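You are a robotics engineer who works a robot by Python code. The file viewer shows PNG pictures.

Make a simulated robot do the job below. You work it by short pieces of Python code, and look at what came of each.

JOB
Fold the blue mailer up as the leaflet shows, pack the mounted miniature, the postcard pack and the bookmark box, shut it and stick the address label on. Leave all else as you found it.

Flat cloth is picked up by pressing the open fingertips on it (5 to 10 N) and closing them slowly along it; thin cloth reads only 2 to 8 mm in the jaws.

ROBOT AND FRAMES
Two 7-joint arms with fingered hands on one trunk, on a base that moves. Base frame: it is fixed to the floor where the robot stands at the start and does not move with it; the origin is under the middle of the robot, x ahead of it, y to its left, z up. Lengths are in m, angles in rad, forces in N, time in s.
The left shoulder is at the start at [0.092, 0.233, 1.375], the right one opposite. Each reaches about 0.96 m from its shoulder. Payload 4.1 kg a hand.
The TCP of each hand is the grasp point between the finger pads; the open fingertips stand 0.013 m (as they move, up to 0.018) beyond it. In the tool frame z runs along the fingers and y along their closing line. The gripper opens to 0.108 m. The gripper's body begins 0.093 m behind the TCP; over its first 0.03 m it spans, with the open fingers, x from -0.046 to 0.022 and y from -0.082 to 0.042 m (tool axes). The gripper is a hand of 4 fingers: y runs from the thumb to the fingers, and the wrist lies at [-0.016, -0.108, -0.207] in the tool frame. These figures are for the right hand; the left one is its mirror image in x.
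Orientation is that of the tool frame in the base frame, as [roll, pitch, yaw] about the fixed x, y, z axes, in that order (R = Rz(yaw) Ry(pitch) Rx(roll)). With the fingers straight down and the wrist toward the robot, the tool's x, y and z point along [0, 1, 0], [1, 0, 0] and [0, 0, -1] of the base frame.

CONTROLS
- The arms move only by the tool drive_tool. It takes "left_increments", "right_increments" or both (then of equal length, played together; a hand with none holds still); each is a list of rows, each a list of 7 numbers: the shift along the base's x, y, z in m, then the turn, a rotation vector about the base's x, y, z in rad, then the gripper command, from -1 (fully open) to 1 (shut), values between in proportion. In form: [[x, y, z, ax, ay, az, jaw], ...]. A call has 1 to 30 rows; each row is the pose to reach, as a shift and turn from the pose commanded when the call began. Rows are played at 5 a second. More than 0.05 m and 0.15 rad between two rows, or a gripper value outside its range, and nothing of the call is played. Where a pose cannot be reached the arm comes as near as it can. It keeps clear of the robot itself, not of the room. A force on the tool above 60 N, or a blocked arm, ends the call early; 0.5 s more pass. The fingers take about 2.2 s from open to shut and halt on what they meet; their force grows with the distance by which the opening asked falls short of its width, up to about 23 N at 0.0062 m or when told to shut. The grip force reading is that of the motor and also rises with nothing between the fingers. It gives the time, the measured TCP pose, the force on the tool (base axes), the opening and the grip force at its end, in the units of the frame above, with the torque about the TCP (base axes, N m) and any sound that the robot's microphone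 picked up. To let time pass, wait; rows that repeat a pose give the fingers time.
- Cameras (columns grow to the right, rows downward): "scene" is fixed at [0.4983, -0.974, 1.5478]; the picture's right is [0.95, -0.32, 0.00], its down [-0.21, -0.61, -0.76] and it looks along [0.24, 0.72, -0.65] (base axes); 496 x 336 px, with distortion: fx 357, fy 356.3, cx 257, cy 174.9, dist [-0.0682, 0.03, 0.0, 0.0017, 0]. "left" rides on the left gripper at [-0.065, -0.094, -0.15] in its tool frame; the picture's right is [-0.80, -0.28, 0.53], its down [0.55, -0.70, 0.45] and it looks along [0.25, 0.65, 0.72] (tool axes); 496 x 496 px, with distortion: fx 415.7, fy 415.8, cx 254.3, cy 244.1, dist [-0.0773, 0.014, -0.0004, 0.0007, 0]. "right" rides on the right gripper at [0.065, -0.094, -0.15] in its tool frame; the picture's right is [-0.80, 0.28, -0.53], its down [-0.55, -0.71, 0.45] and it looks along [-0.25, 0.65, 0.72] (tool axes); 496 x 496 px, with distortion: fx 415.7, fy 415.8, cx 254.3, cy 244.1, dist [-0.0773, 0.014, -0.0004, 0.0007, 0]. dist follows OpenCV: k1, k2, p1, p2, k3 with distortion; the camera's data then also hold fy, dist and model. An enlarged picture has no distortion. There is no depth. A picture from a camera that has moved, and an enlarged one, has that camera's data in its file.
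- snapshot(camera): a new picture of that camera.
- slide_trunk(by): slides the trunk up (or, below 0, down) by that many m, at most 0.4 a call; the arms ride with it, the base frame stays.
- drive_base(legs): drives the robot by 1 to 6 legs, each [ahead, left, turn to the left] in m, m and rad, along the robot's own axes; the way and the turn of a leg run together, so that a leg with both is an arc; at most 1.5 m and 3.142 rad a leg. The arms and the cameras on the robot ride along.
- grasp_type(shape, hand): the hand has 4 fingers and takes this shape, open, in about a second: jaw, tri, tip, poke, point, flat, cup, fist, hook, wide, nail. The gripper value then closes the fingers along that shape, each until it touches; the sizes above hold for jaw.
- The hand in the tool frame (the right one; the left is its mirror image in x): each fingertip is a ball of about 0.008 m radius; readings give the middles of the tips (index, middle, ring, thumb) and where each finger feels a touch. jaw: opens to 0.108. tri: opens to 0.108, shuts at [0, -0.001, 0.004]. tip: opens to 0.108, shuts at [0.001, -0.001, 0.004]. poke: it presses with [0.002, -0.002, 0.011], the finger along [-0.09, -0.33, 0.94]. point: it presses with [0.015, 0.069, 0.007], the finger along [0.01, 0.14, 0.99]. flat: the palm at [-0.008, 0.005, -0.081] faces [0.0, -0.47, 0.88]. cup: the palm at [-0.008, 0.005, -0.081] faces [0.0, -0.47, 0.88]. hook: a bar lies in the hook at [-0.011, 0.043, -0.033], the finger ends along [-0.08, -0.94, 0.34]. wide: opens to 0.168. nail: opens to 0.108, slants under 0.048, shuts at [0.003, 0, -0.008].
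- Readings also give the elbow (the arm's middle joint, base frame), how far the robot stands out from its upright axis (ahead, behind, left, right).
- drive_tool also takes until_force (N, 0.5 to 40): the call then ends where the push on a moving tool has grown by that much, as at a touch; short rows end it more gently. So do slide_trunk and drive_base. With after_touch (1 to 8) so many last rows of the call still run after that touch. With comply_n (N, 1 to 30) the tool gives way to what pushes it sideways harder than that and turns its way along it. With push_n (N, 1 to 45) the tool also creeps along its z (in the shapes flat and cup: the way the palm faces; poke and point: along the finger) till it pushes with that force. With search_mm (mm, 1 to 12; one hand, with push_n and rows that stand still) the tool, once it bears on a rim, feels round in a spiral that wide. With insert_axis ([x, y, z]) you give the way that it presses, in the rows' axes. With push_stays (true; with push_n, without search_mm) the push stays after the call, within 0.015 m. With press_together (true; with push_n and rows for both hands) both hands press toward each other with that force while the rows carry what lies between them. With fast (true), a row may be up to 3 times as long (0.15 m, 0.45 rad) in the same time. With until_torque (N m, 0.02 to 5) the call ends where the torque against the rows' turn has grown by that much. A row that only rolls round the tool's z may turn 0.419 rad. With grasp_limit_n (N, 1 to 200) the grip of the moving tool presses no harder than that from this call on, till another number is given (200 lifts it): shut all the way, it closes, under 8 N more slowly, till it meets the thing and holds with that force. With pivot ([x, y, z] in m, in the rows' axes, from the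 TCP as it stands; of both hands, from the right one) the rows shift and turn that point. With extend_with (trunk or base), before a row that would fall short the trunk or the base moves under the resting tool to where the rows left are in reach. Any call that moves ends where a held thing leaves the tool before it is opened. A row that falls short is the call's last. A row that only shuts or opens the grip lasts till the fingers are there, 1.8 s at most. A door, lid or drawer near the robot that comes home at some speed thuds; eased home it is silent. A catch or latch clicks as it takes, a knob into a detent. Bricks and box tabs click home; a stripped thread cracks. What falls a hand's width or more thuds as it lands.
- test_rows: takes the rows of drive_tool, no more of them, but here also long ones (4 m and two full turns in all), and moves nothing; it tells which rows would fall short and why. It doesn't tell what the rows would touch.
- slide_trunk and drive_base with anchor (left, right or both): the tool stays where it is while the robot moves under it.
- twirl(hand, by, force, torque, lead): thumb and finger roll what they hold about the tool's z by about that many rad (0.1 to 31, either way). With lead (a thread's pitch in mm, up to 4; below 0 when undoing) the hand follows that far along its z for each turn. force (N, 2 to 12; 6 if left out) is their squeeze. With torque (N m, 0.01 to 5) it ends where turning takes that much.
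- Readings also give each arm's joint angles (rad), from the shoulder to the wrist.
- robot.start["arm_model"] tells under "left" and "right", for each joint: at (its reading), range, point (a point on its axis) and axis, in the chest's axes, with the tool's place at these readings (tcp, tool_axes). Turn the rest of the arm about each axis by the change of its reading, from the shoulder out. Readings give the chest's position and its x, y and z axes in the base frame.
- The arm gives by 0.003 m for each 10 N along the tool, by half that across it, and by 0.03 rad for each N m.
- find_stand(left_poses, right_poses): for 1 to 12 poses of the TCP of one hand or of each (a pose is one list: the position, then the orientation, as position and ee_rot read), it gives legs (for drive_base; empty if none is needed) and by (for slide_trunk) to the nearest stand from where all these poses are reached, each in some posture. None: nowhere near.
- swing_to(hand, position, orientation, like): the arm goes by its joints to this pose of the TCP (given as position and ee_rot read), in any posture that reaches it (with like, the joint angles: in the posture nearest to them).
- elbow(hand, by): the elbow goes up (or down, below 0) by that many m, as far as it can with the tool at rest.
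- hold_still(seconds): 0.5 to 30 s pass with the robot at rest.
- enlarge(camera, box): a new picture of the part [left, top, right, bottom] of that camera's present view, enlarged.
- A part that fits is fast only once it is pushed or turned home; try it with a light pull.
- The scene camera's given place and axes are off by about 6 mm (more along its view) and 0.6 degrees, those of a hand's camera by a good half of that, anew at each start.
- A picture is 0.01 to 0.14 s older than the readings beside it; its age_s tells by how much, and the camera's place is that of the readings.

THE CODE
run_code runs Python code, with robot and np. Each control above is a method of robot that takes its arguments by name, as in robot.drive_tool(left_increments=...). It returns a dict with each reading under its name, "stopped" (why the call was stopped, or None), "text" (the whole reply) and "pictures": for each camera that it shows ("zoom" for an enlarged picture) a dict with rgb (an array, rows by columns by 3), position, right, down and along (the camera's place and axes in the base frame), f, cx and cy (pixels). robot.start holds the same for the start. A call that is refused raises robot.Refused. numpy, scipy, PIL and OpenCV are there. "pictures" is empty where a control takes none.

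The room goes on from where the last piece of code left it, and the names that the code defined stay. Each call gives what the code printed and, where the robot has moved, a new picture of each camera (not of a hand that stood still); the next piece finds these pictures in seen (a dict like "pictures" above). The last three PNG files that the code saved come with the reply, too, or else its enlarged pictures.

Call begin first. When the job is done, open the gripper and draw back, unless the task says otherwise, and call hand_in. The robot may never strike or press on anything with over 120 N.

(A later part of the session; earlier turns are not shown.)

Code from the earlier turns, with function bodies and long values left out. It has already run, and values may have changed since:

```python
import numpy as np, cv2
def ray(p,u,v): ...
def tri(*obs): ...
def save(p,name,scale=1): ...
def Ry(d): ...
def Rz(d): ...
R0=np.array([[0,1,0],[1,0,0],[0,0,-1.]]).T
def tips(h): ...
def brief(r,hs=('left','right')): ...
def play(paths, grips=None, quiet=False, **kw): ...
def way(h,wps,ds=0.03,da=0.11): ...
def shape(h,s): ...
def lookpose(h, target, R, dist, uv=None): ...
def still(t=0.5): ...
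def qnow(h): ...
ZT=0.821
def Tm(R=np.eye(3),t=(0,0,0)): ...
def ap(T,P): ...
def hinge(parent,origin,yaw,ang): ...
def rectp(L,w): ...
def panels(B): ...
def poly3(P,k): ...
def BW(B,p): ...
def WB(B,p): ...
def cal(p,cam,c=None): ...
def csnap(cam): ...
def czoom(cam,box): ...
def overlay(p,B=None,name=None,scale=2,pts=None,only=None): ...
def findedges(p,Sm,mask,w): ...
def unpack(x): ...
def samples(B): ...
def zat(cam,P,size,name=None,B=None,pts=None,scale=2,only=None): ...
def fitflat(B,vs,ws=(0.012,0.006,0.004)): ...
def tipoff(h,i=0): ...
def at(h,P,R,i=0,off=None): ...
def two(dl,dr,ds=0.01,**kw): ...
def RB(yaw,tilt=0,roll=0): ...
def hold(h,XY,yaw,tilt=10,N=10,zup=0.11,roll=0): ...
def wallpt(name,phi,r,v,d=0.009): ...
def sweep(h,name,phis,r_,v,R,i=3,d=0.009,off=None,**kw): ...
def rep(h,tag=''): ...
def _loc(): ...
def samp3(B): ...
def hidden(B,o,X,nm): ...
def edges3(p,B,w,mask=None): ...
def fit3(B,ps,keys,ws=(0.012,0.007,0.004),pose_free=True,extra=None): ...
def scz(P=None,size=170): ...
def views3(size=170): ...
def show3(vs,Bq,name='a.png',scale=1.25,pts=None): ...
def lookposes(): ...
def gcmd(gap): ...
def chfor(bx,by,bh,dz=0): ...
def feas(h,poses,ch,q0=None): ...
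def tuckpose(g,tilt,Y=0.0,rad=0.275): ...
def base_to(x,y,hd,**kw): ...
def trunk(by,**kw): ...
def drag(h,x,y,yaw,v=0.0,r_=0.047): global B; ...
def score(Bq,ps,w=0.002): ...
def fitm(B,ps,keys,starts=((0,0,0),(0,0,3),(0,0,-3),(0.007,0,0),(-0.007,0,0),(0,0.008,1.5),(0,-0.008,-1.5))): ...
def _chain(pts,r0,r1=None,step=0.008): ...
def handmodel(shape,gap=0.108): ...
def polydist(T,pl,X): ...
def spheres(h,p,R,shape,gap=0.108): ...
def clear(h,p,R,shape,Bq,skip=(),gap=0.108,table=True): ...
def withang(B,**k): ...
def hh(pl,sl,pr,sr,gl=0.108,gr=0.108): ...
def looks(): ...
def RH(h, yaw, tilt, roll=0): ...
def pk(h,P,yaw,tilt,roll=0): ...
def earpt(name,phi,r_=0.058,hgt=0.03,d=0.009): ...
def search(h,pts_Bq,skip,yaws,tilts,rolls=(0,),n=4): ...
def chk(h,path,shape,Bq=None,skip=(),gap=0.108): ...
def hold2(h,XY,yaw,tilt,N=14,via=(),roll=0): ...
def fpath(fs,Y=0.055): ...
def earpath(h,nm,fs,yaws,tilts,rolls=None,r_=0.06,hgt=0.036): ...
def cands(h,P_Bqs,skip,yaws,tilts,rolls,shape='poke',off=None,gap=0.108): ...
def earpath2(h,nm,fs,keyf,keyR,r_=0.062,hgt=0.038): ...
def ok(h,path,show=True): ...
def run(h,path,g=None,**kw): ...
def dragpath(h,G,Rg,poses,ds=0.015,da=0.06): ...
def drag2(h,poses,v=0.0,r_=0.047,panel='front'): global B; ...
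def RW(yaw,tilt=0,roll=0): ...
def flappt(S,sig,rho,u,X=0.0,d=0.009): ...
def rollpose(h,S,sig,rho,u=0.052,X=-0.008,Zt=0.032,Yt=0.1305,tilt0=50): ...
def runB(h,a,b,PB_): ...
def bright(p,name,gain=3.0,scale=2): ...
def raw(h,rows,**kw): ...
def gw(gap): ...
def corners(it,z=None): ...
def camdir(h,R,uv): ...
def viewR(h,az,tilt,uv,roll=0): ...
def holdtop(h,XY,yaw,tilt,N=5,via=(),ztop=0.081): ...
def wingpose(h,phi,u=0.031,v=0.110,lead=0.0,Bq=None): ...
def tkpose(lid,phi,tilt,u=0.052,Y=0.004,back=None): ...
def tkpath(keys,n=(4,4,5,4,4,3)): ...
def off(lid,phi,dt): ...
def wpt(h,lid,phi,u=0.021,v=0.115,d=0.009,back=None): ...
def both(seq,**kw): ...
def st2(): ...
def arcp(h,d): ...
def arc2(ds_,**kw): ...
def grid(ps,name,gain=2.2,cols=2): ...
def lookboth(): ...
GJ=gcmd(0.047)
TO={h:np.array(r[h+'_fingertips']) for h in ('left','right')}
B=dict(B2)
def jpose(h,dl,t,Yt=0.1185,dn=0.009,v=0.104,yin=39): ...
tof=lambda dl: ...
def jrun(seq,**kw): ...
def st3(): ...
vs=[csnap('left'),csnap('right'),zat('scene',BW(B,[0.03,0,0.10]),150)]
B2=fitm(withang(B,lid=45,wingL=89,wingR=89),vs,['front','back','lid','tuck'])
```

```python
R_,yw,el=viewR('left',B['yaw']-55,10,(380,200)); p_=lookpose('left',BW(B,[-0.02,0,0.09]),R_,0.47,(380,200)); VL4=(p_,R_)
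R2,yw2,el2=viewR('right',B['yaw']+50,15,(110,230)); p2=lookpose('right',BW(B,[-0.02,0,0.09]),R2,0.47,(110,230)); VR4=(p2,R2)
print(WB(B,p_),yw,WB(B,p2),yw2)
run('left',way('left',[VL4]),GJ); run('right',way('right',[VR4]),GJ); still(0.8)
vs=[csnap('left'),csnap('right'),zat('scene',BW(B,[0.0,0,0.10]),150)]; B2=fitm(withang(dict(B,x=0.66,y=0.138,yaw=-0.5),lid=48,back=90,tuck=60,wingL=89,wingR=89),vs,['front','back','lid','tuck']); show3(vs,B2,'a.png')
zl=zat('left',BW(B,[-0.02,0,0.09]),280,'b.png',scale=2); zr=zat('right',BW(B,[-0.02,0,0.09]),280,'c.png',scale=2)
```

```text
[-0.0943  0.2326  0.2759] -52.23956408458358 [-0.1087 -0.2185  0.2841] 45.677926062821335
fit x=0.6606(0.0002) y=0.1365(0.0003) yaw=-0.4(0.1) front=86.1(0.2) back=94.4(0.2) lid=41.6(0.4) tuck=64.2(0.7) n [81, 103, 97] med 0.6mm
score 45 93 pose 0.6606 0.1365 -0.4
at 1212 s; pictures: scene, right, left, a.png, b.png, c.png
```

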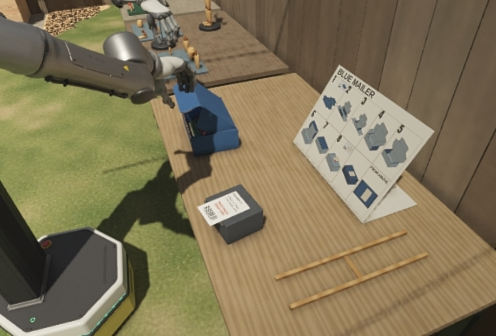

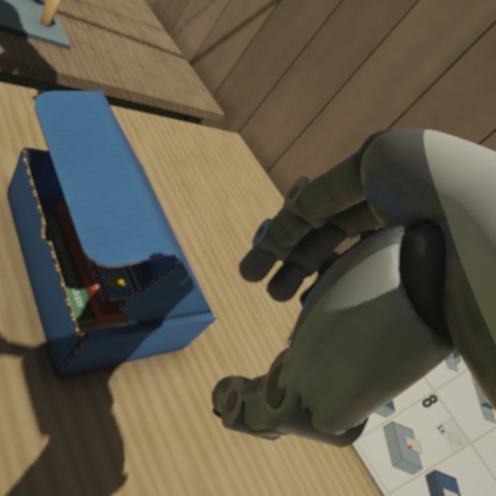

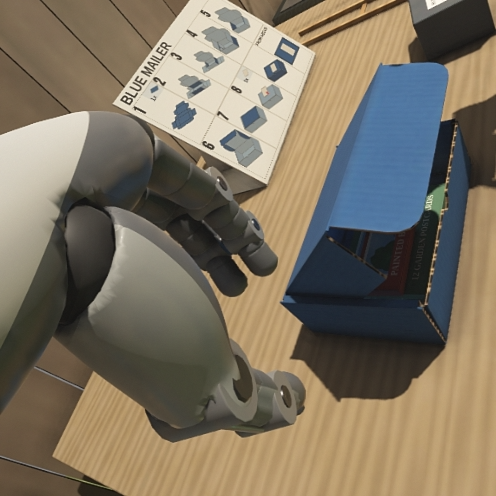

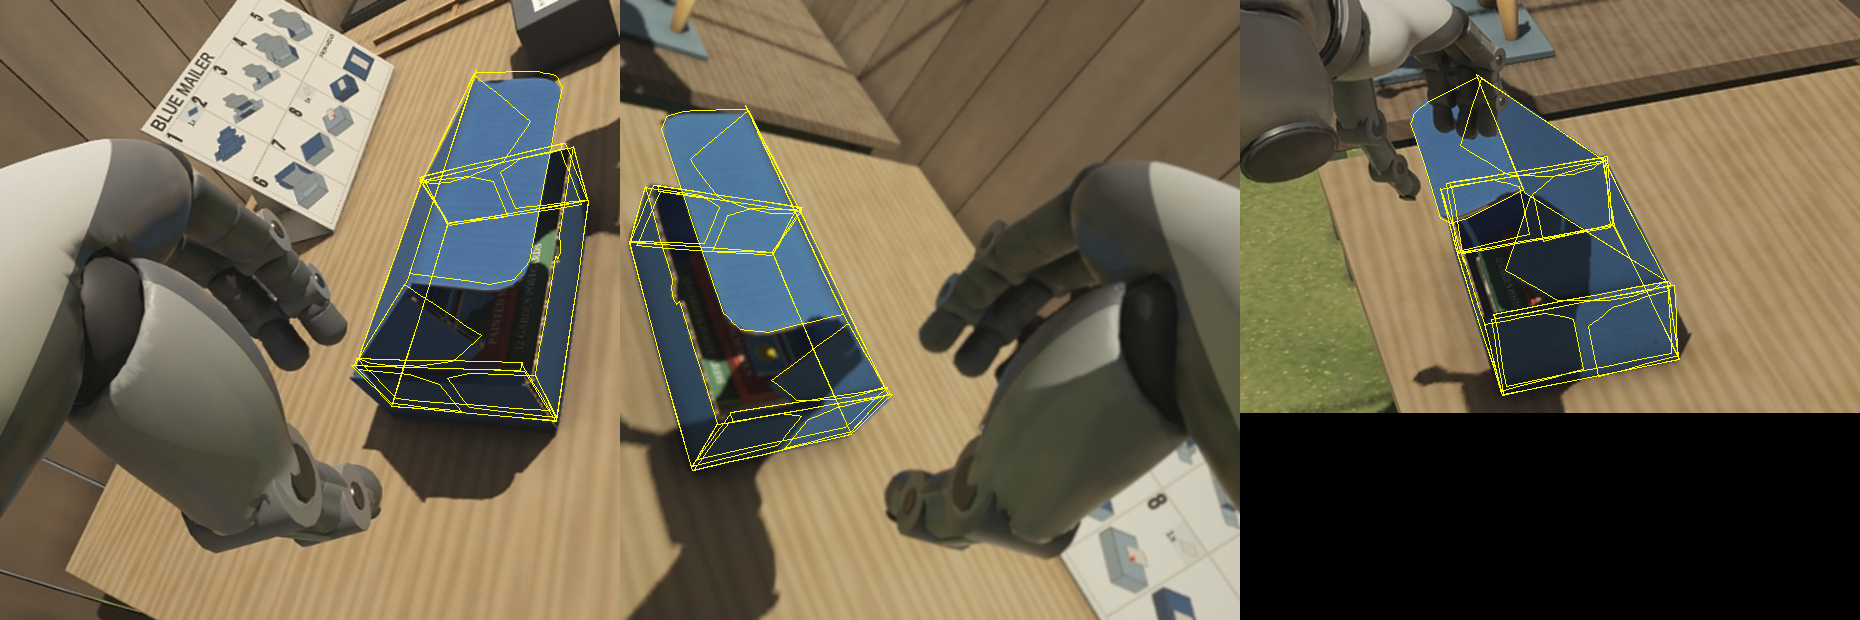

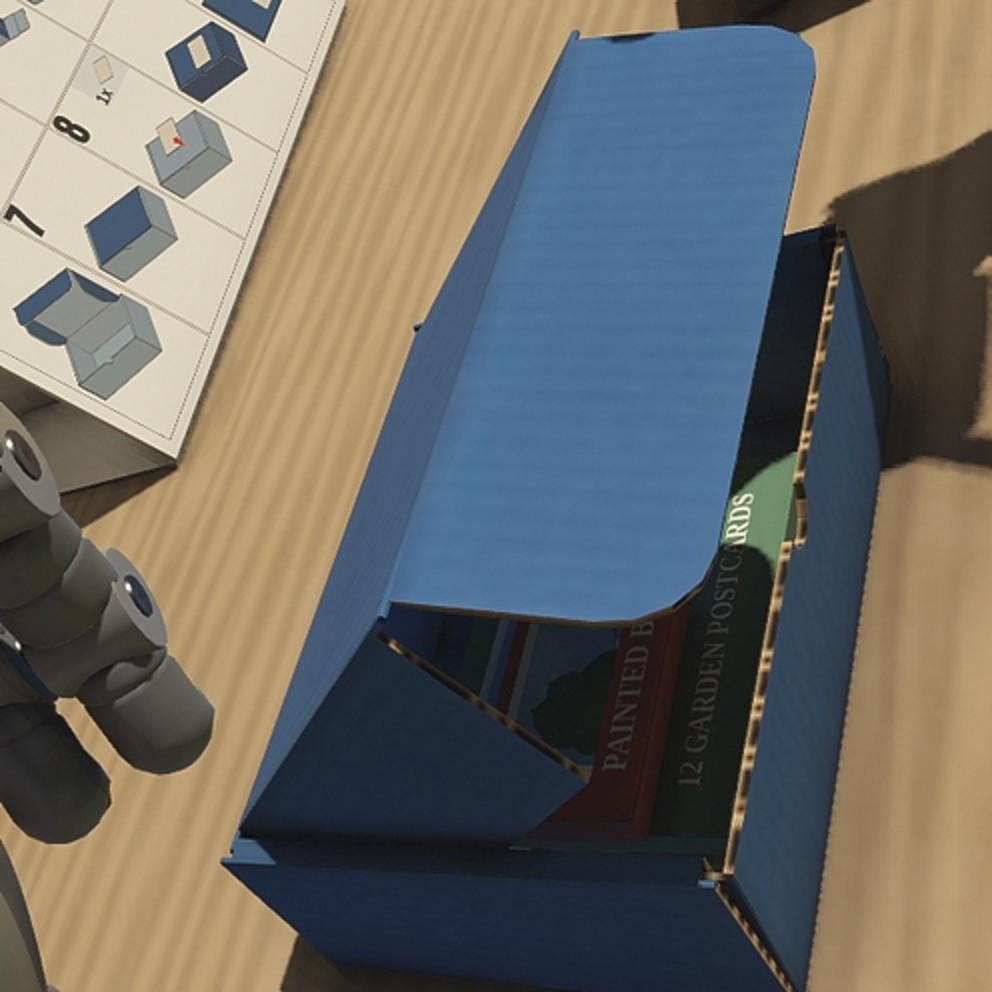

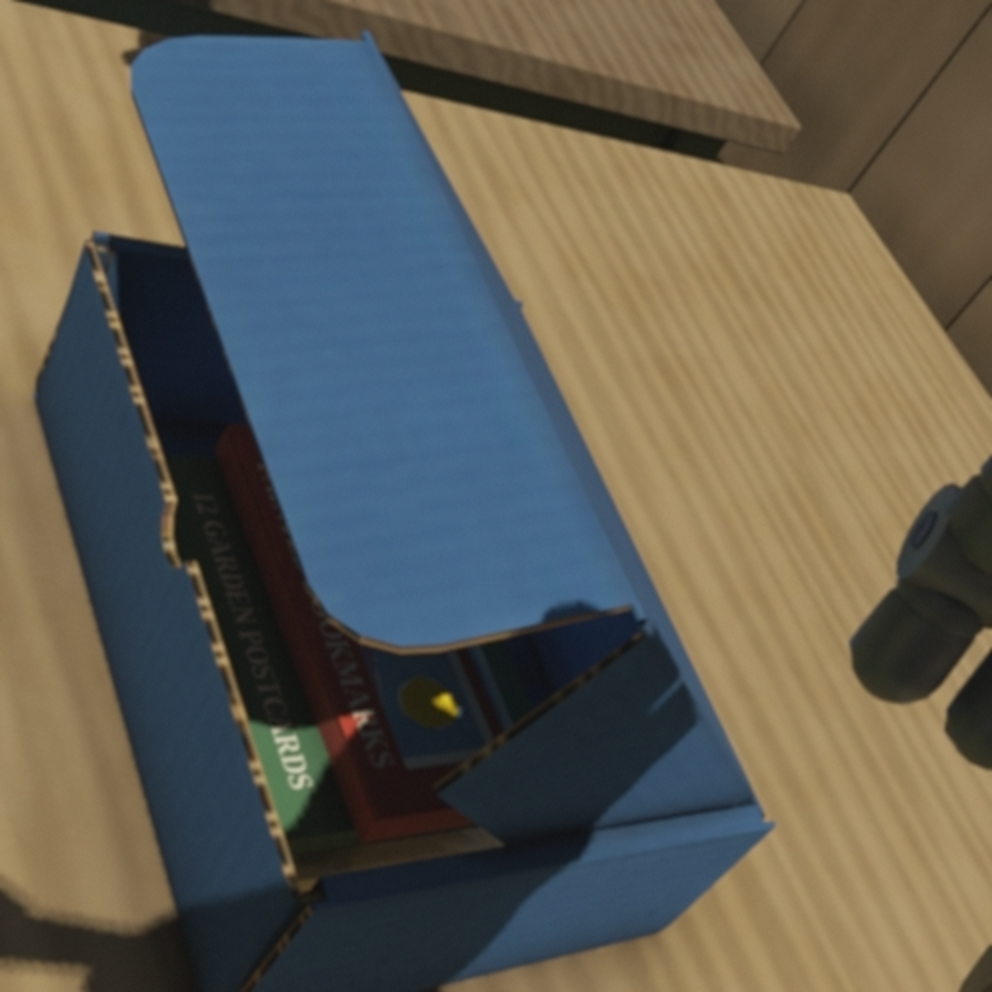

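```python
Bm=dict(B2)
for n,a,b in (('crease L',(391,602),(364,40)),('crease R',(578,38),(632,608)),('front L',(727,872),(92,243)),('front R',(840,235),(295,882)),('notch L',(787,543),(168,497)),('notch R',(800,484),(192,565)),('backcorner L',(222,862),(520,304)),('backcorner R',(415,326),(772,824)),('tuck edge L',(716,555),(133,90)),('tuck edge R',(815,75),(308,583))):
    X,e=tri((zl,a[0]/2,a[1]/2),(zr,b[0]/2,b[1]/2)); print(n,WB(Bm,X),e)
# tuck's tip line as the meeting of two planes
def plane(p,a,b):
    o,r1=ray(p,a[0]/2,a[1]/2); _,r2=ray(p,b[0]/2,b[1]/2); n=np.cross(r1,r2); return n/np.linalg.norm(n),o
P=panels(Bm); print('model',WB(Bm,poly3(P,'tuck'))[[0,3,4,7]],WB(Bm,poly3(P,'lid'))[[0,3]])
```

```text
crease L [-0.0353  0.1083  0.1787] [0.0001, 0.0001]
crease R [-0.0352 -0.1043  0.1783] [0.0003, 0.0003]
front L [-0.0807  0.1207  0.0727] [0.001, 0.001]
front R [-0.0816 -0.1123  0.0747] [0.0004, 0.0004]
notch L [-0.0818  0.0148  0.0733] [0.0004, 0.0004]
notch R [-0.0812 -0.009   0.0717] [0.001, 0.001]
backcorner L [0.0811 0.1259 0.0718] [0.0, 0.0]
backcorner R [ 0.0802 -0.1193  0.0726] [0.0001, 0.0001]
tuck edge L [-0.0998  0.0859  0.1575] [0.0008, 0.0008]
tuck edge R [-0.1001 -0.0803  0.1574] [0.0005, 0.0005]
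model [[-0.0363 -0.106   0.1854]
 [-0.102  -0.086   0.1613]
 [-0.102   0.086   0.1613]
 [-0.0363  0.106   0.1854]] [[ 0.073  -0.111   0.0798]
 [ 0.073   0.111   0.0798]]
at 1212 s; pictures: none, as the robot has not moved
```

```python
B=dict(B2,y=0.1395); B['ang'].update(back=90,lid=48,tuck=60); B['z']=ZT-0.0015
HG=np.array([0.079,0,0.076]); LL=0.1535; LT=0.068
def geo(th,ph):
    t,a=np.radians(th),np.radians(th-ph); el=np.array([-np.cos(t),0,np.sin(t)]); nl=np.array([np.sin(t),0,np.cos(t)])
    et=np.array([-np.cos(a),0,np.sin(a)]); nt=np.array([np.sin(a),0,np.cos(a)]); C=HG+LL*el
    return C,el,nl,et,nt
def tpose(th,ph,u=0.042,d=0.0085,Y=0.003):
    C,el,nl,et,nt=geo(th,ph); T=C+u*et+d*nt
    fo=(TO['right'][0]+TO['right'][1])/2; to=TO['right'][3]; dv=fo-to; D=np.hypot(dv[1],dv[2])
    w=C+d*nl-T; b=w@el; s=b+np.sqrt(b*b-w@w+D*D); F=C+d*nl-s*el
    tilt=np.degrees(np.arctan2((F-T)[2],(F-T)[0])+np.arctan2(dv[2],dv[1]))
    Rl=Ry(-tilt)@R0; p=T-Rl@to; p[1]=Y
    return (BW(B,p),Rz(B['yaw'])@Rl),tilt,s,C+LT*et,T,F
ch=chfor(0.04,0.14,0)
for th,ph in ((42,60),(36,75),(31,90),(29,104),(24,104),(19,101)):
    pp,tilt,s,tip,T,F=tpose(th,ph); Bq=withang(B,lid=90-th,tuck=ph)
    print(th,ph,'tilt %.1f s %.3f'%(tilt,s),'tip',tip[[0,2]],'thumb',T[[0,2]],clear('right',*pp,'jaw',Bq,skip=[('itip','lid'),('oth','lid'),('ttip','tuck')],gap=0.047),feas('right',[pp],ch,qnow('right')))
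for yw in (70,85,100):
    for tl,ro in ((10,0),(20,0),(20,-12),(20,12)):
        pp=pk('left',BW(B,[0.0895,0.003,0.058]),yw,tl,ro)
        print(yw,tl,ro,clear('left',*pp,'poke',B,skip=[('itip','back')]),min(hh(pp,'poke',tpose(*k)[0],'jaw',0.1,0.047) for k in ((42,60),(29,104))),feas('left',[pp],ch,qnow('left')))
```

```text
42 60 tilt 0.2 s 0.019 tip [-0.0997  0.1577] thumb [-0.0776  0.1738] (0.0102, 'oth', 'tuck') ['0.43/j4']
36 75 tilt 14.2 s 0.022 tip [-0.098   0.1234] thumb [-0.0832  0.1464] (0.012, 'oth', 'tuck') ['0.37/j6']
31 90 tilt 24.6 s 0.028 tip [-0.0876  0.0968] thumb [-0.0815  0.1234] (0.0156, 'oth', 'tuck') ['0.41/j6']
29 104 tilt 27.8 s 0.037 tip [-0.0729  0.0847] thumb [-0.0743  0.112 ] (0.0162, 'idx', 'lid') ['0.49/j6']
24 104 tilt 32.8 s 0.037 tip [-0.073   0.0715] thumb [-0.0769  0.0985] (0.0162, 'idx', 'lid') ['0.60/j6']
19 101 tilt 37.9 s 0.035 tip [-0.0756  0.0586] thumb [-0.0804  0.0856] (0.0083, 'ttip', 'front') ['0.69/j6']
70 10 0 (-0.0022, 'th', 'lid') 0.051 ['0.66/j3']
70 20 0 (-0.0159, 'body', 'wingL') 0.066 ['0.83/j3']
70 20 -12 (-0.0042, 'th', 'lid') 0.0821 ['0.73/j4']
70 20 12 (-0.0206, 'body', 'wingL') 0.0454 ['0.91/j3']
85 10 0 (0.0007, 'idx', 'lid') 0.0726 ['0.62/j4']
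85 20 0 (-0.0017, 'th', 'back') 0.0756 ['0.60/j4']
85 20 -12 (0.0023, 'th', 'back') 0.0966 ['--']
85 20 12 (-0.0058, 'th', 'lid') 0.0558 ['0.88/j4']
100 10 0 (0.0001, 'idx', 'lid') 0.0768 ['--']
100 20 0 (0.0007, 'idx', 'back') 0.0799 ['--']
100 20 -12 (0.0044, 'itip', 'lid') 0.1001 ['--']
100 20 12 (-0.0037, 'idx', 'back') 0.061 ['0.46/j4']
at 1212 s; pictures: none, as the robot has not moved
```

```python
ch=chfor(0.03,0.16,0)
for o in ((72,12,-14),(78,12,-12),(75,8,-10),(75,15,-18)):
    pp=pk('left',BW(B,[0.0895,0.003,0.058]),*o)
    print(o,clear('left',*pp,'poke',B,skip=[('itip','*')]),feas('left',[pp],ch,qnow('left')))
print(feas('right',[tpose(*k)[0] for k in ((42,60),(31,90),(19,101))],ch,qnow('right')))
shape('left','poke'); still(0.5)
# keep the hands where they are in the room while the base comes forward
run('left',way('left',[(BW(B,[-0.06,0.27,0.28]),RH('left',60,10))]))
run('right',way('right',[(BW(B,[-0.11,-0.22,0.28]),RH('right',25,10))]),GJ)
r=base_to(0.03,0.16,0); r=still(0.5); brief(r)
```

```text
(72, 12, -14) (0.0017, 'th', 'lid') ['0.38/j4']
(78, 12, -12) (0.0033, 'th', 'lid') ['0.24/j4']
(75, 8, -10) (0.0037, 'th', 'lid') ['0.38/j4']
(75, 15, -18) (0.0021, 'th', 'lid') ['--']
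['0.43/j4', '0.50/j6', '0.68/j2']
left poke [[-0.0022, 0.0045, 0.0044], [0.0091, -0.0049, -0.045], [0.0272, -0.0065, -0.0562], [-0.006, -0.0016, -0.0422]] None
base [0.0284, 0.1672, 0.005] None
t=1218.4 stop=None
  l p=[0.6884 0.4494 1.1019] e=[170.1  -0.1  30.9] F=[ 0.2  0.5 -0.4] gap=0.0001 gf=0.0
  r p=[ 0.6439 -0.0392  1.1014] e=[170.1  -0.2 115.7] F=[0.2 0.1 0.4] gap=0.0471 gf=0.1
  | left_mean force: [-0.08, -0.11, -0.32]
  | right_mean force: [-0.08, -0.22, -0.16]
at 1218 s; pictures: scene, right, left
```

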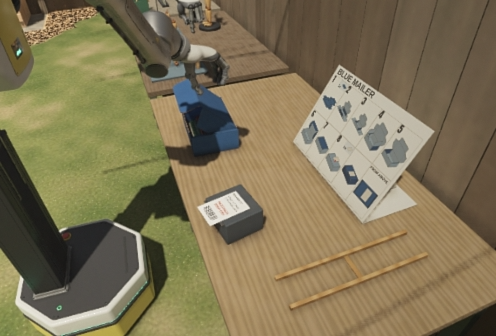

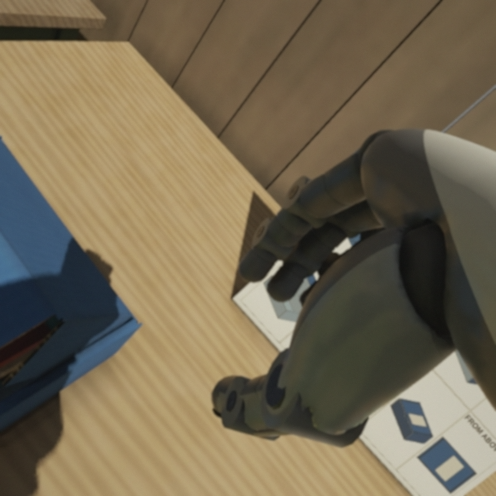

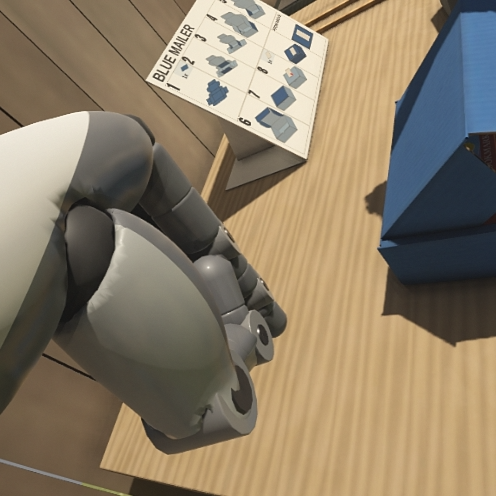

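```python
OB=(76,8,-10)
pathL=way('left',[pk('left',BW(B,[0.11,0.16,0.16]),*OB),pk('left',BW(B,[0.106,0.02,0.10]),*OB),pk('left',BW(B,[0.104,0.003,0.06]),*OB)],ds=0.025)
print(chk('left',pathL,'poke')); run('left',pathL)
r=play({'left':way('left',[pk('left',BW(B,[0.0895,0.003,0.06]),*OB)],ds=0.003)},until_force=0.8,quiet=True); print(r['stopped'])
r=still(0.5); print(WB(B,tips('left')[0]),r.get('left_touch'),r['left_mean force'])
pp=tpose(42,60)[0]
pathR=way('right',[(pp[0]+[0,0,0.07],pp[1]),(pp[0]+[0,0,0.012],pp[1])],ds=0.02); print(chk('right',pathR,'jaw',gap=0.047)); run('right',pathR,GJ)
r=still(0.6); print(WB(B,tips('right')),qnow('left'),qnow('right'))
vs=[csnap('left'),csnap('right'),zat('scene',BW(B,[0.0,0,0.10]),150)]; show3(vs,B,'a.png')
```

```text
(0.0161, 'th', 'lid')
None
[0.0865 0.0084 0.0594] None [-0.15, -0.05, 0.12]
(0.0087, 'itip', 'lid')
[[-0.0161  0.0149  0.1835]
 [-0.0157 -0.0035  0.1839]
 [-0.0145 -0.0203  0.1882]
 [-0.0777  0.0035  0.1857]] [ 1.258  0.335 -1.967  0.602 -0.054  0.817  1.592] [ 1.81   0.593 -2.162  2.124  0.675 -1.063  2.334]
at 1229 s; pictures: scene, right, left, a.png
```

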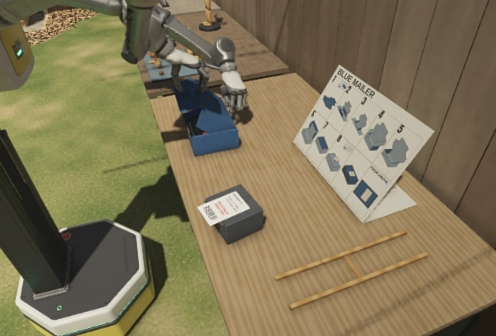

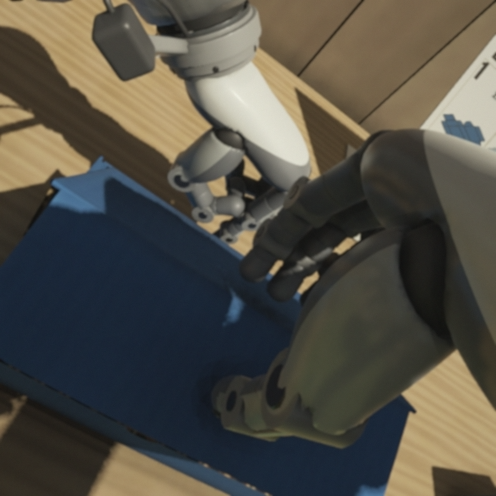

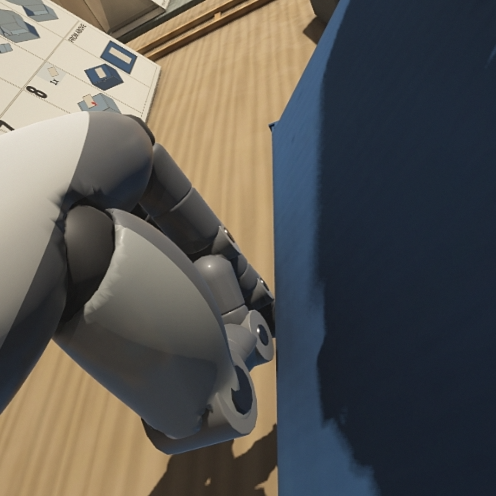

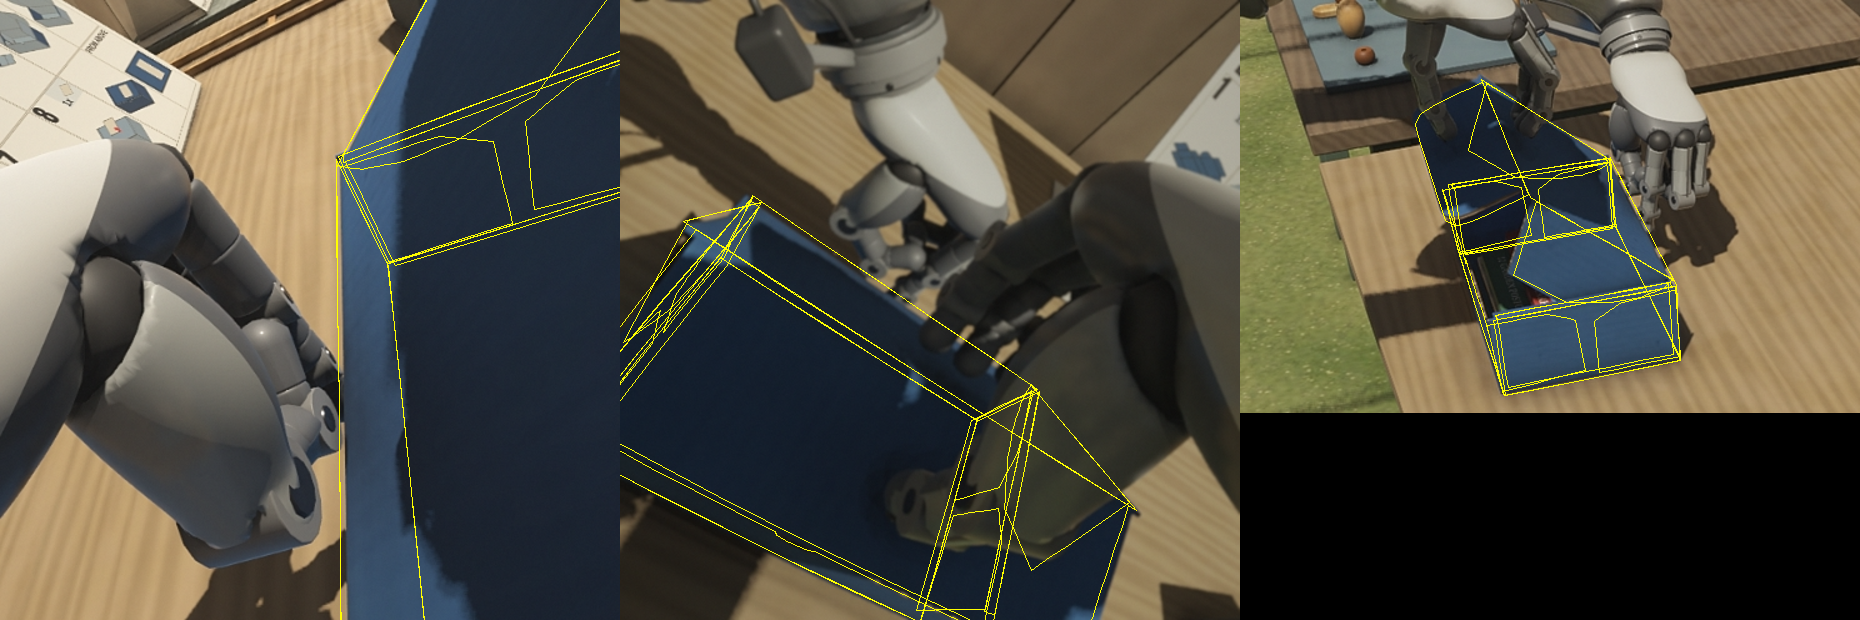

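```python
def tseq(keys,n):
    out=[]
    for a,b,m in zip(keys[:-1],keys[1:],n):
        for k in range(1,m+1): out.append(np.array(a)+(np.array(b)-np.array(a))*k/m)
    return out
def st4():
    r=still(0.6)
    print('right idx,th',WB(B,tips('right')[[0,3]]).round(4).tolist(),'F',np.array(r['right_mean force'])@Rz(B['yaw']),r.get('right_touch'))
    print('left',WB(B,tips('left')[0]),'F',np.array(r['left_mean force'])@Rz(B['yaw']),r.get('left_touch')); return r
run('right',way('right',[tpose(42,60)[0]],ds=0.005),GJ)
r=run('right',[tpose(*k)[0] for k in tseq([(42,60),(36,75),(31,90)],(5,5))],GJ); st4()
r=run('right',[tpose(*k)[0] for k in tseq([(31,90),(29,104)],(4,))],GJ); st4()
vs=[csnap('left'),csnap('right'),zat('scene',BW(B,[-0.02,0,0.09]),120)]; Bq=withang(B,lid=61,tuck=104); show3(vs,Bq,'a.png'); grid([zat('scene',BW(B,[-0.06,-0.08,0.09]),60),zat('right',BW(B,[-0.078,0.06,0.08]),200)],'b.png',gain=1.8)
```

```text
right idx,th [[-0.0255, 0.0116, 0.1478], [-0.0838, 0.0007, 0.124]] F [-2.738  -0.2898  2.03  ] [None, None, None, [-0.0022, -0.0287, 0.0091]]
left [0.0873 0.0063 0.0595] F [1.3387 0.1797 0.17  ] [[-0.0075, -0.0003, 0.0046], None, None, None]
right idx,th [[-0.0183, 0.0107, 0.1387], [-0.074, 0.0001, 0.1112]] F [-3.6153  0.7239  2.24  ] [None, None, None, [-0.0038, -0.0272, 0.009]]
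left [0.0886 0.0067 0.0584] F [ 3.9181 -1.1117  0.06  ] [[-0.0071, -0.0003, 0.0045], None, None, None]
at 1235 s; pictures: scene, right, a.png, b.png
```

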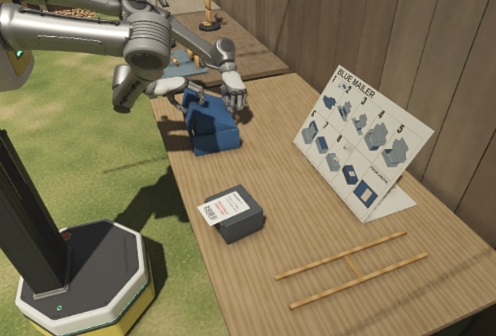

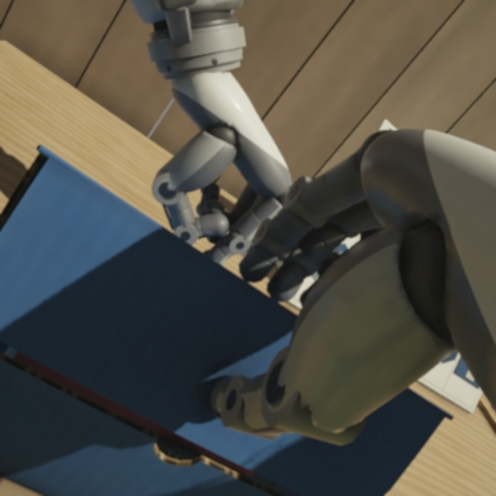

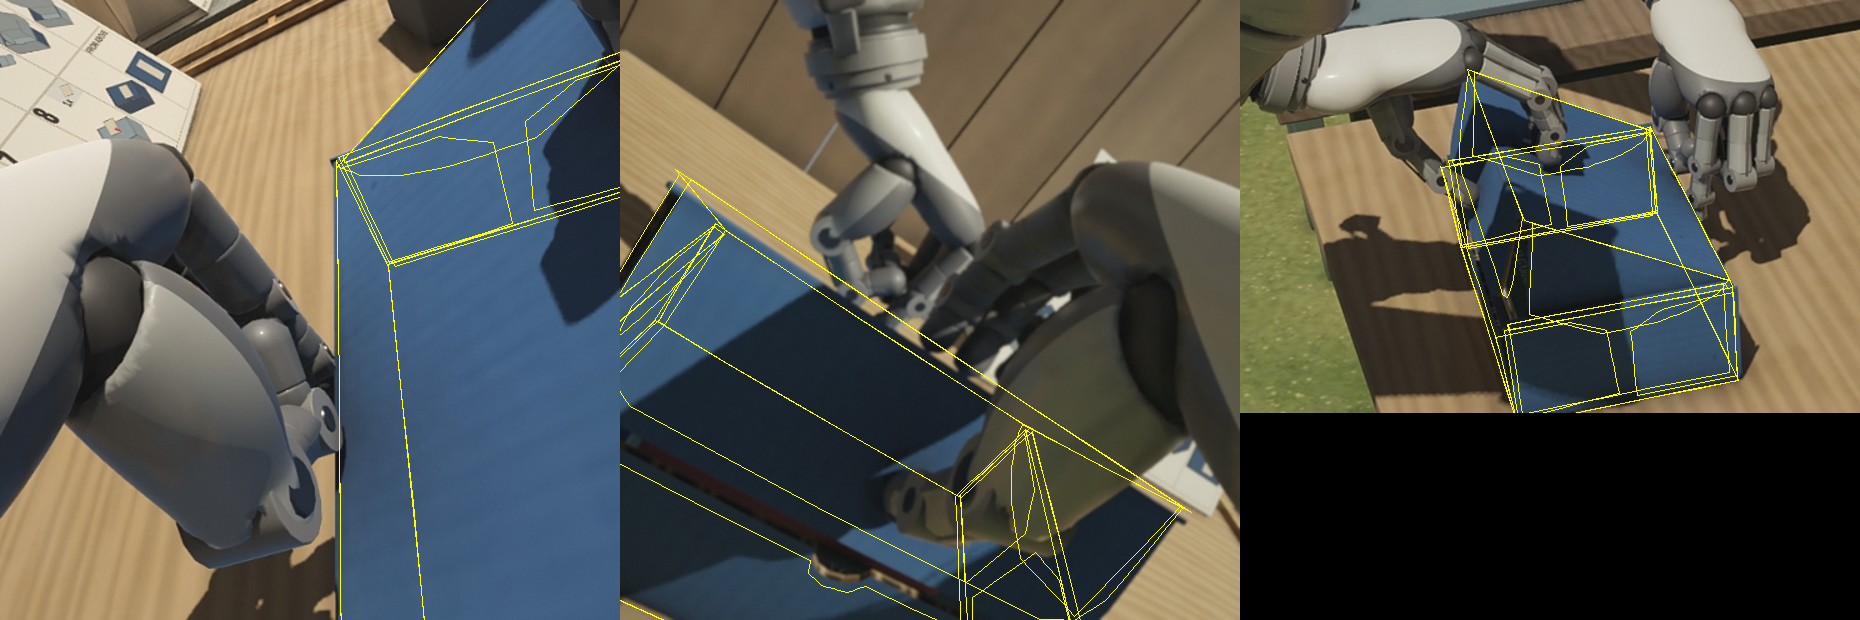

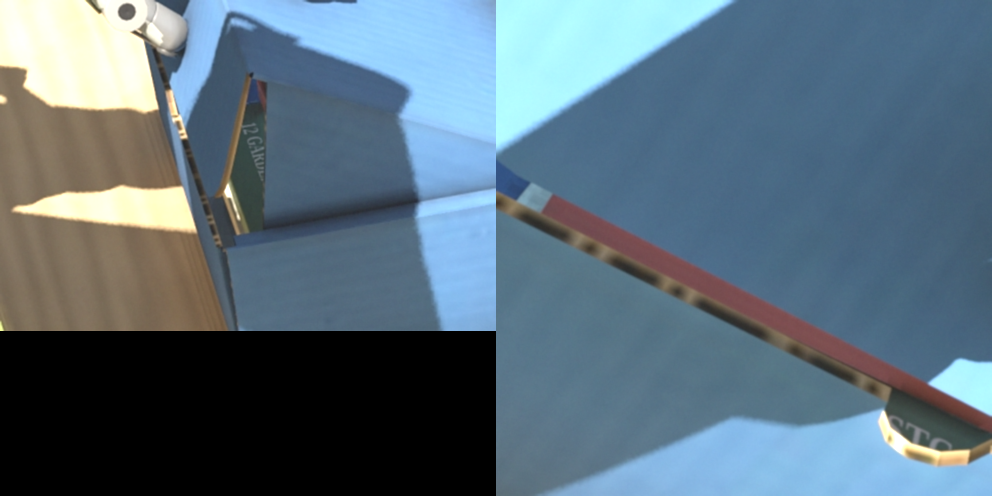

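```python
zs=zat('scene',BW(B,[-0.072,-0.06,0.085]),40); bright(zs,'a.png',1.8,2)
zr=zat('right',BW(B,[-0.078,0.06,0.08]),200)
def lineX(p,a,b,pl2):
    n1,o1=plane(p,a,b); n2,o2=pl2; out=[]
    for Y in (-0.06,0.06):
        n3=Rz(B['yaw'])@np.array([0,1,0.]); o3=BW(B,[0,Y,0]); out.append(WB(B,np.linalg.solve(np.array([n1,n2,n3]),[n1@o1,n2@o2,n3@o3])))
    return np.array(out)
bright(zr,'b.png',1.8,2)
```

```text
at 1235 s; pictures: a.png, b.png
```

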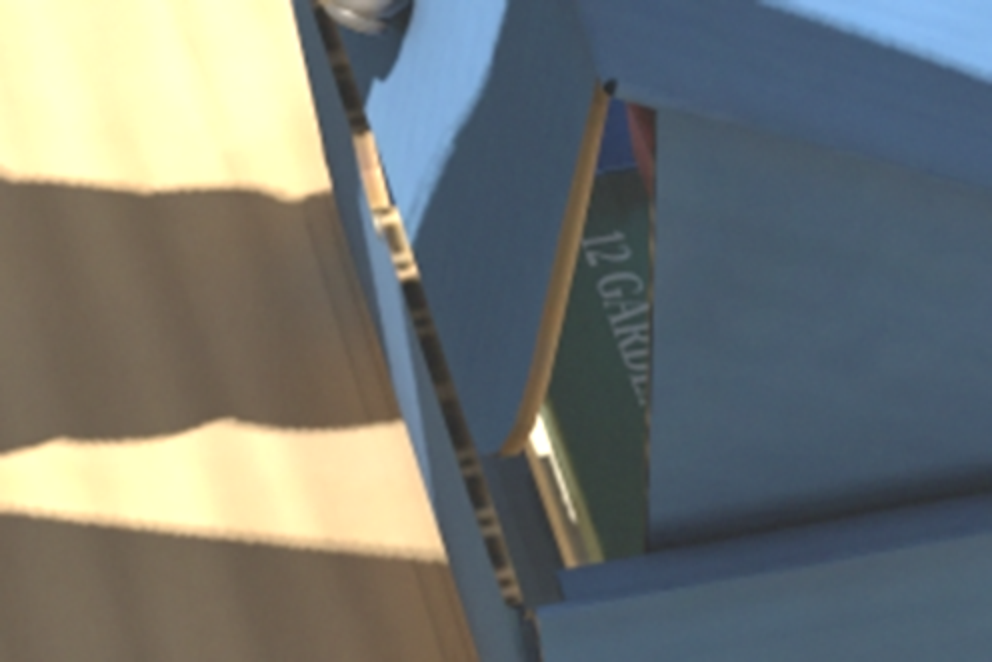

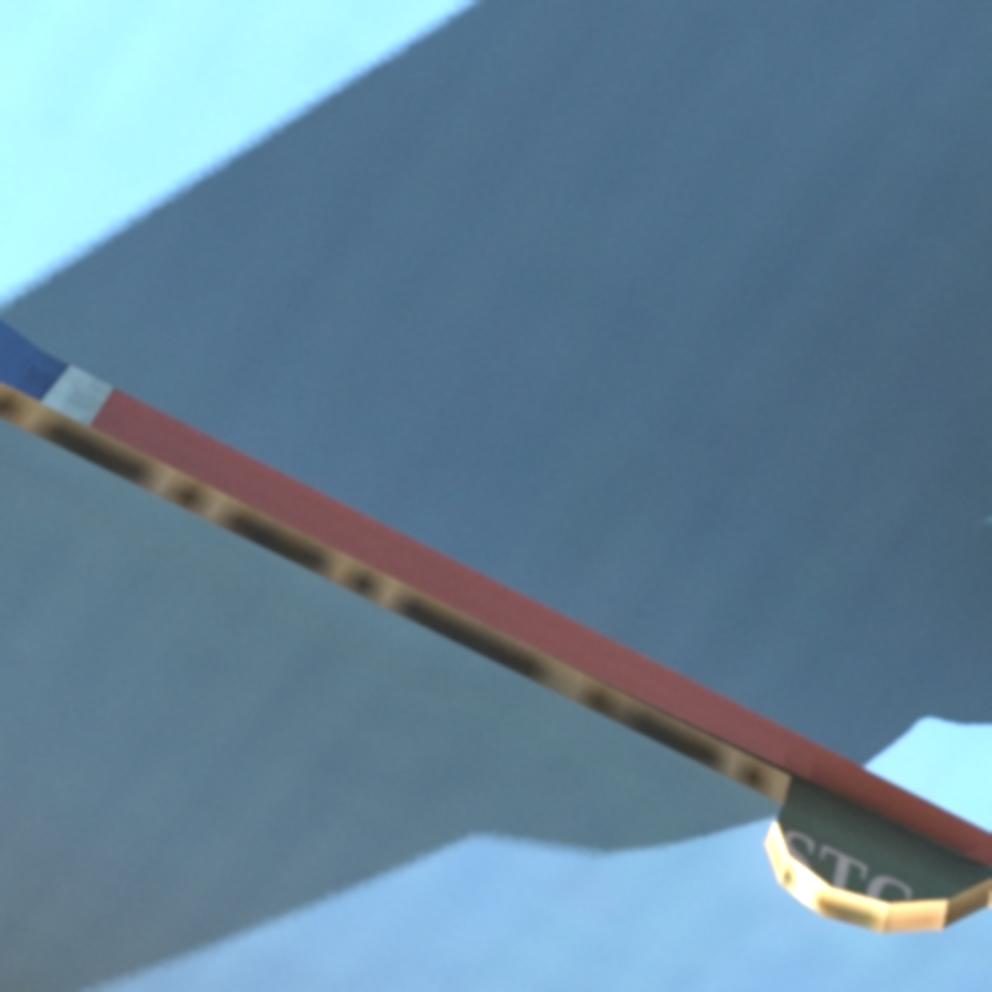

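```python
B=dict(B,x=B['x']+0.003)
r=run('right',[tpose(29,104)[0]]*2,GJ); st4()
zs=zat('scene',BW(B,[-0.075,-0.06,0.085]),40); bright(zs,'a.png',1.8,2); zr=zat('right',BW(B,[-0.078,0.06,0.08]),200); bright(zr,'b.png',1.8,1.3)
```

```text
right idx,th [[-0.0193, 0.0116, 0.1393], [-0.0753, 0.0004, 0.1118]] F [-3.9818  0.2413  1.79  ] [None, None, None, [-0.0031, -0.0273, 0.0082]]
left [0.0843 0.0074 0.0598] F [ 3.5666 -0.8943 -0.18  ] [[-0.0074, -0.0008, 0.0033], None, None, None]
at 1236 s; pictures: scene, a.png, b.png
```

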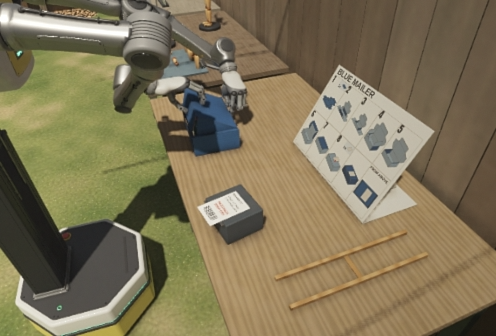

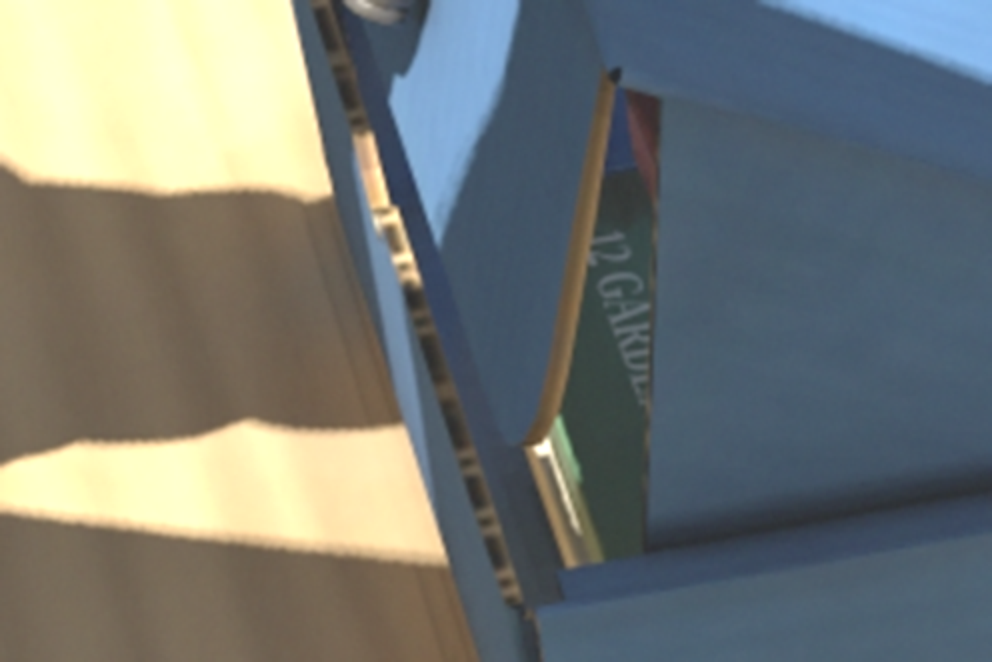

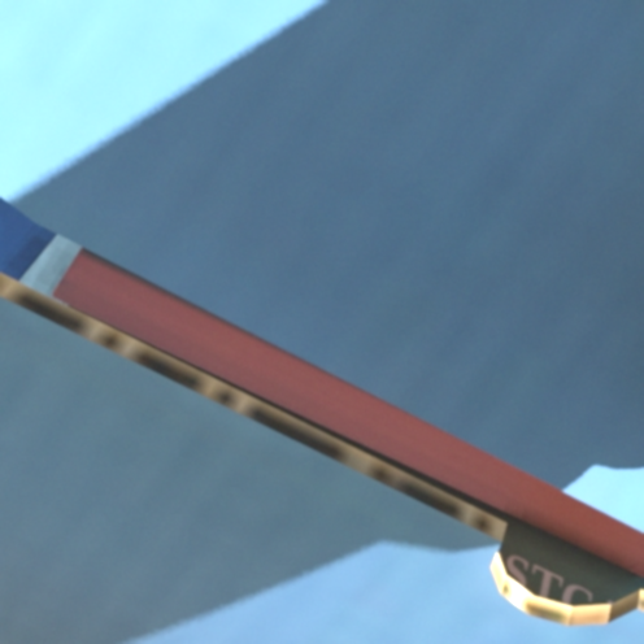

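```python
r=run('right',[tpose(*k)[0] for k in tseq([(29,104),(23,104),(19,101)],(4,3))],GJ); print(r['stopped']); st4()
zs=zat('scene',BW(B,[-0.05,-0.06,0.085]),70); bright(zs,'a.png',1.5,2); bright(csnap('right'),'b.png',1.5,1.5)
```

```text
None
right idx,th [[-0.0289, 0.0099, 0.1215], [-0.0798, -0.0019, 0.0844]] F [-2.0693 -0.1049  1.09  ] [None, None, None, [-0.0029, -0.0274, 0.0082]]
left [0.0856 0.007  0.0593] F [ 3.554  -0.5443 -0.44  ] [[-0.0077, -0.0013, 0.0036], None, None, None]
at 1239 s; pictures: scene, right, a.png, b.png
```

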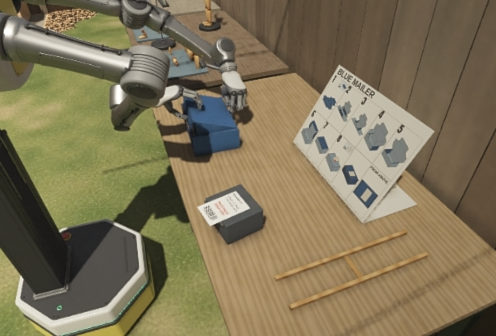

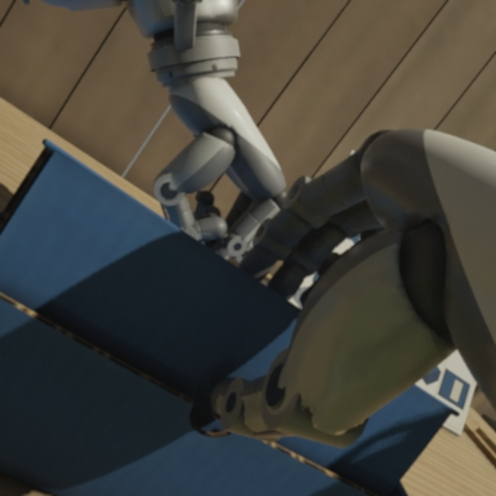

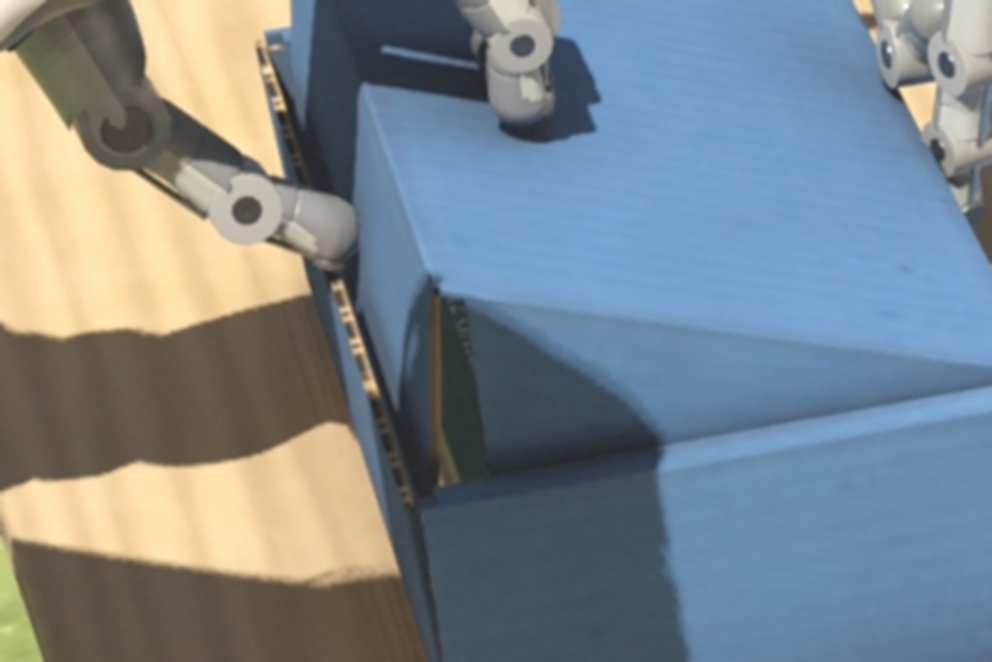

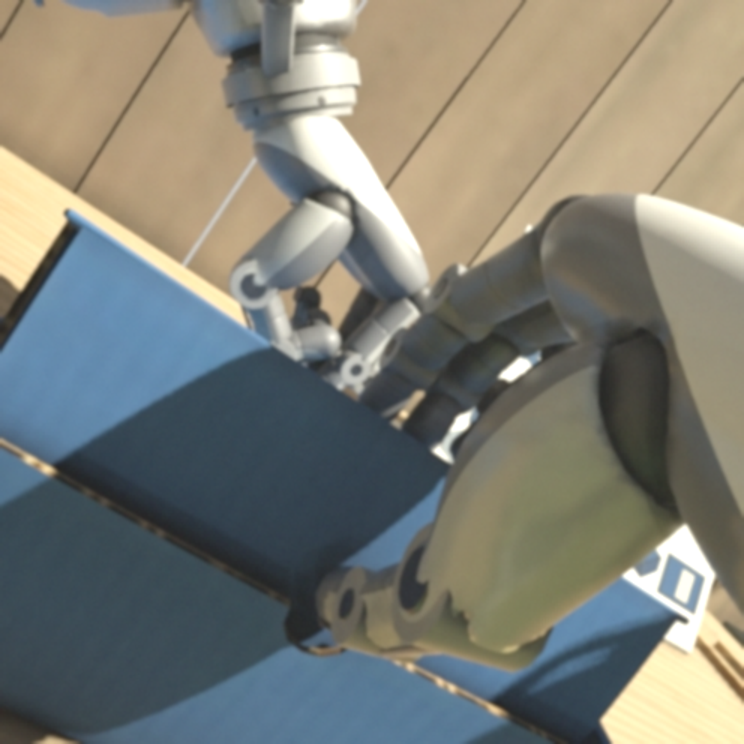

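```python
FO2=(TO['right'][0]+TO['right'][1])/2
def lpose(th,tilt,r_=0.1185,d=0.0085,Y=0.003):
    C,el,nl,et,nt=geo(th,90); F=HG+r_*el+d*nl; Rl=Ry(-tilt)@R0; p=F-Rl@FO2; p[1]=Y
    return BW(B,p),Rz(B['yaw'])@Rl
print(lpose(19,37.9)[0]-tpose(19,101)[0][0])
r=run('right',[lpose(*k) for k in tseq([(19,37.9),(18,34),(17,24),(15,10)],(2,3,3))],GJ); st4()
r=run('right',[lpose(*k) for k in tseq([(15,10),(9,4),(3,0)],(4,4))],GJ,until_force=12); print(r['stopped'],[l for l in r['text'].split('\n') if 'heard' in l]); st4()
zs=zat('scene',BW(B,[-0.0,-0.03,0.07]),90); bright(zs,'a.png',1.5,2); bright(csnap('right'),'b.png',1.5,1.5)
```

```text
[-0.0002  0.      0.0001]
right idx,th [[-0.0341, 0.0119, 0.1169], [-0.0942, 0.0017, 0.1065]] F [0.7897 0.0457 0.67  ] [None, [-0.0141, 0.0285, 0.0122], None, None]
left [0.0853 0.0073 0.0592] F [ 0.1802 -0.0287  0.    ] None
None []
right idx,th [[-0.0383, 0.0107, 0.0912], [-0.0997, -0.001, 0.0901]] F [ 0.7221 -0.2948  1.88  ] [None, [-0.0119, 0.0297, 0.013], None, None]
left [0.0851 0.0071 0.0596] F [0.1799 0.0113 0.13  ] None
at 1244 s; pictures: scene, right, a.png, b.png
```

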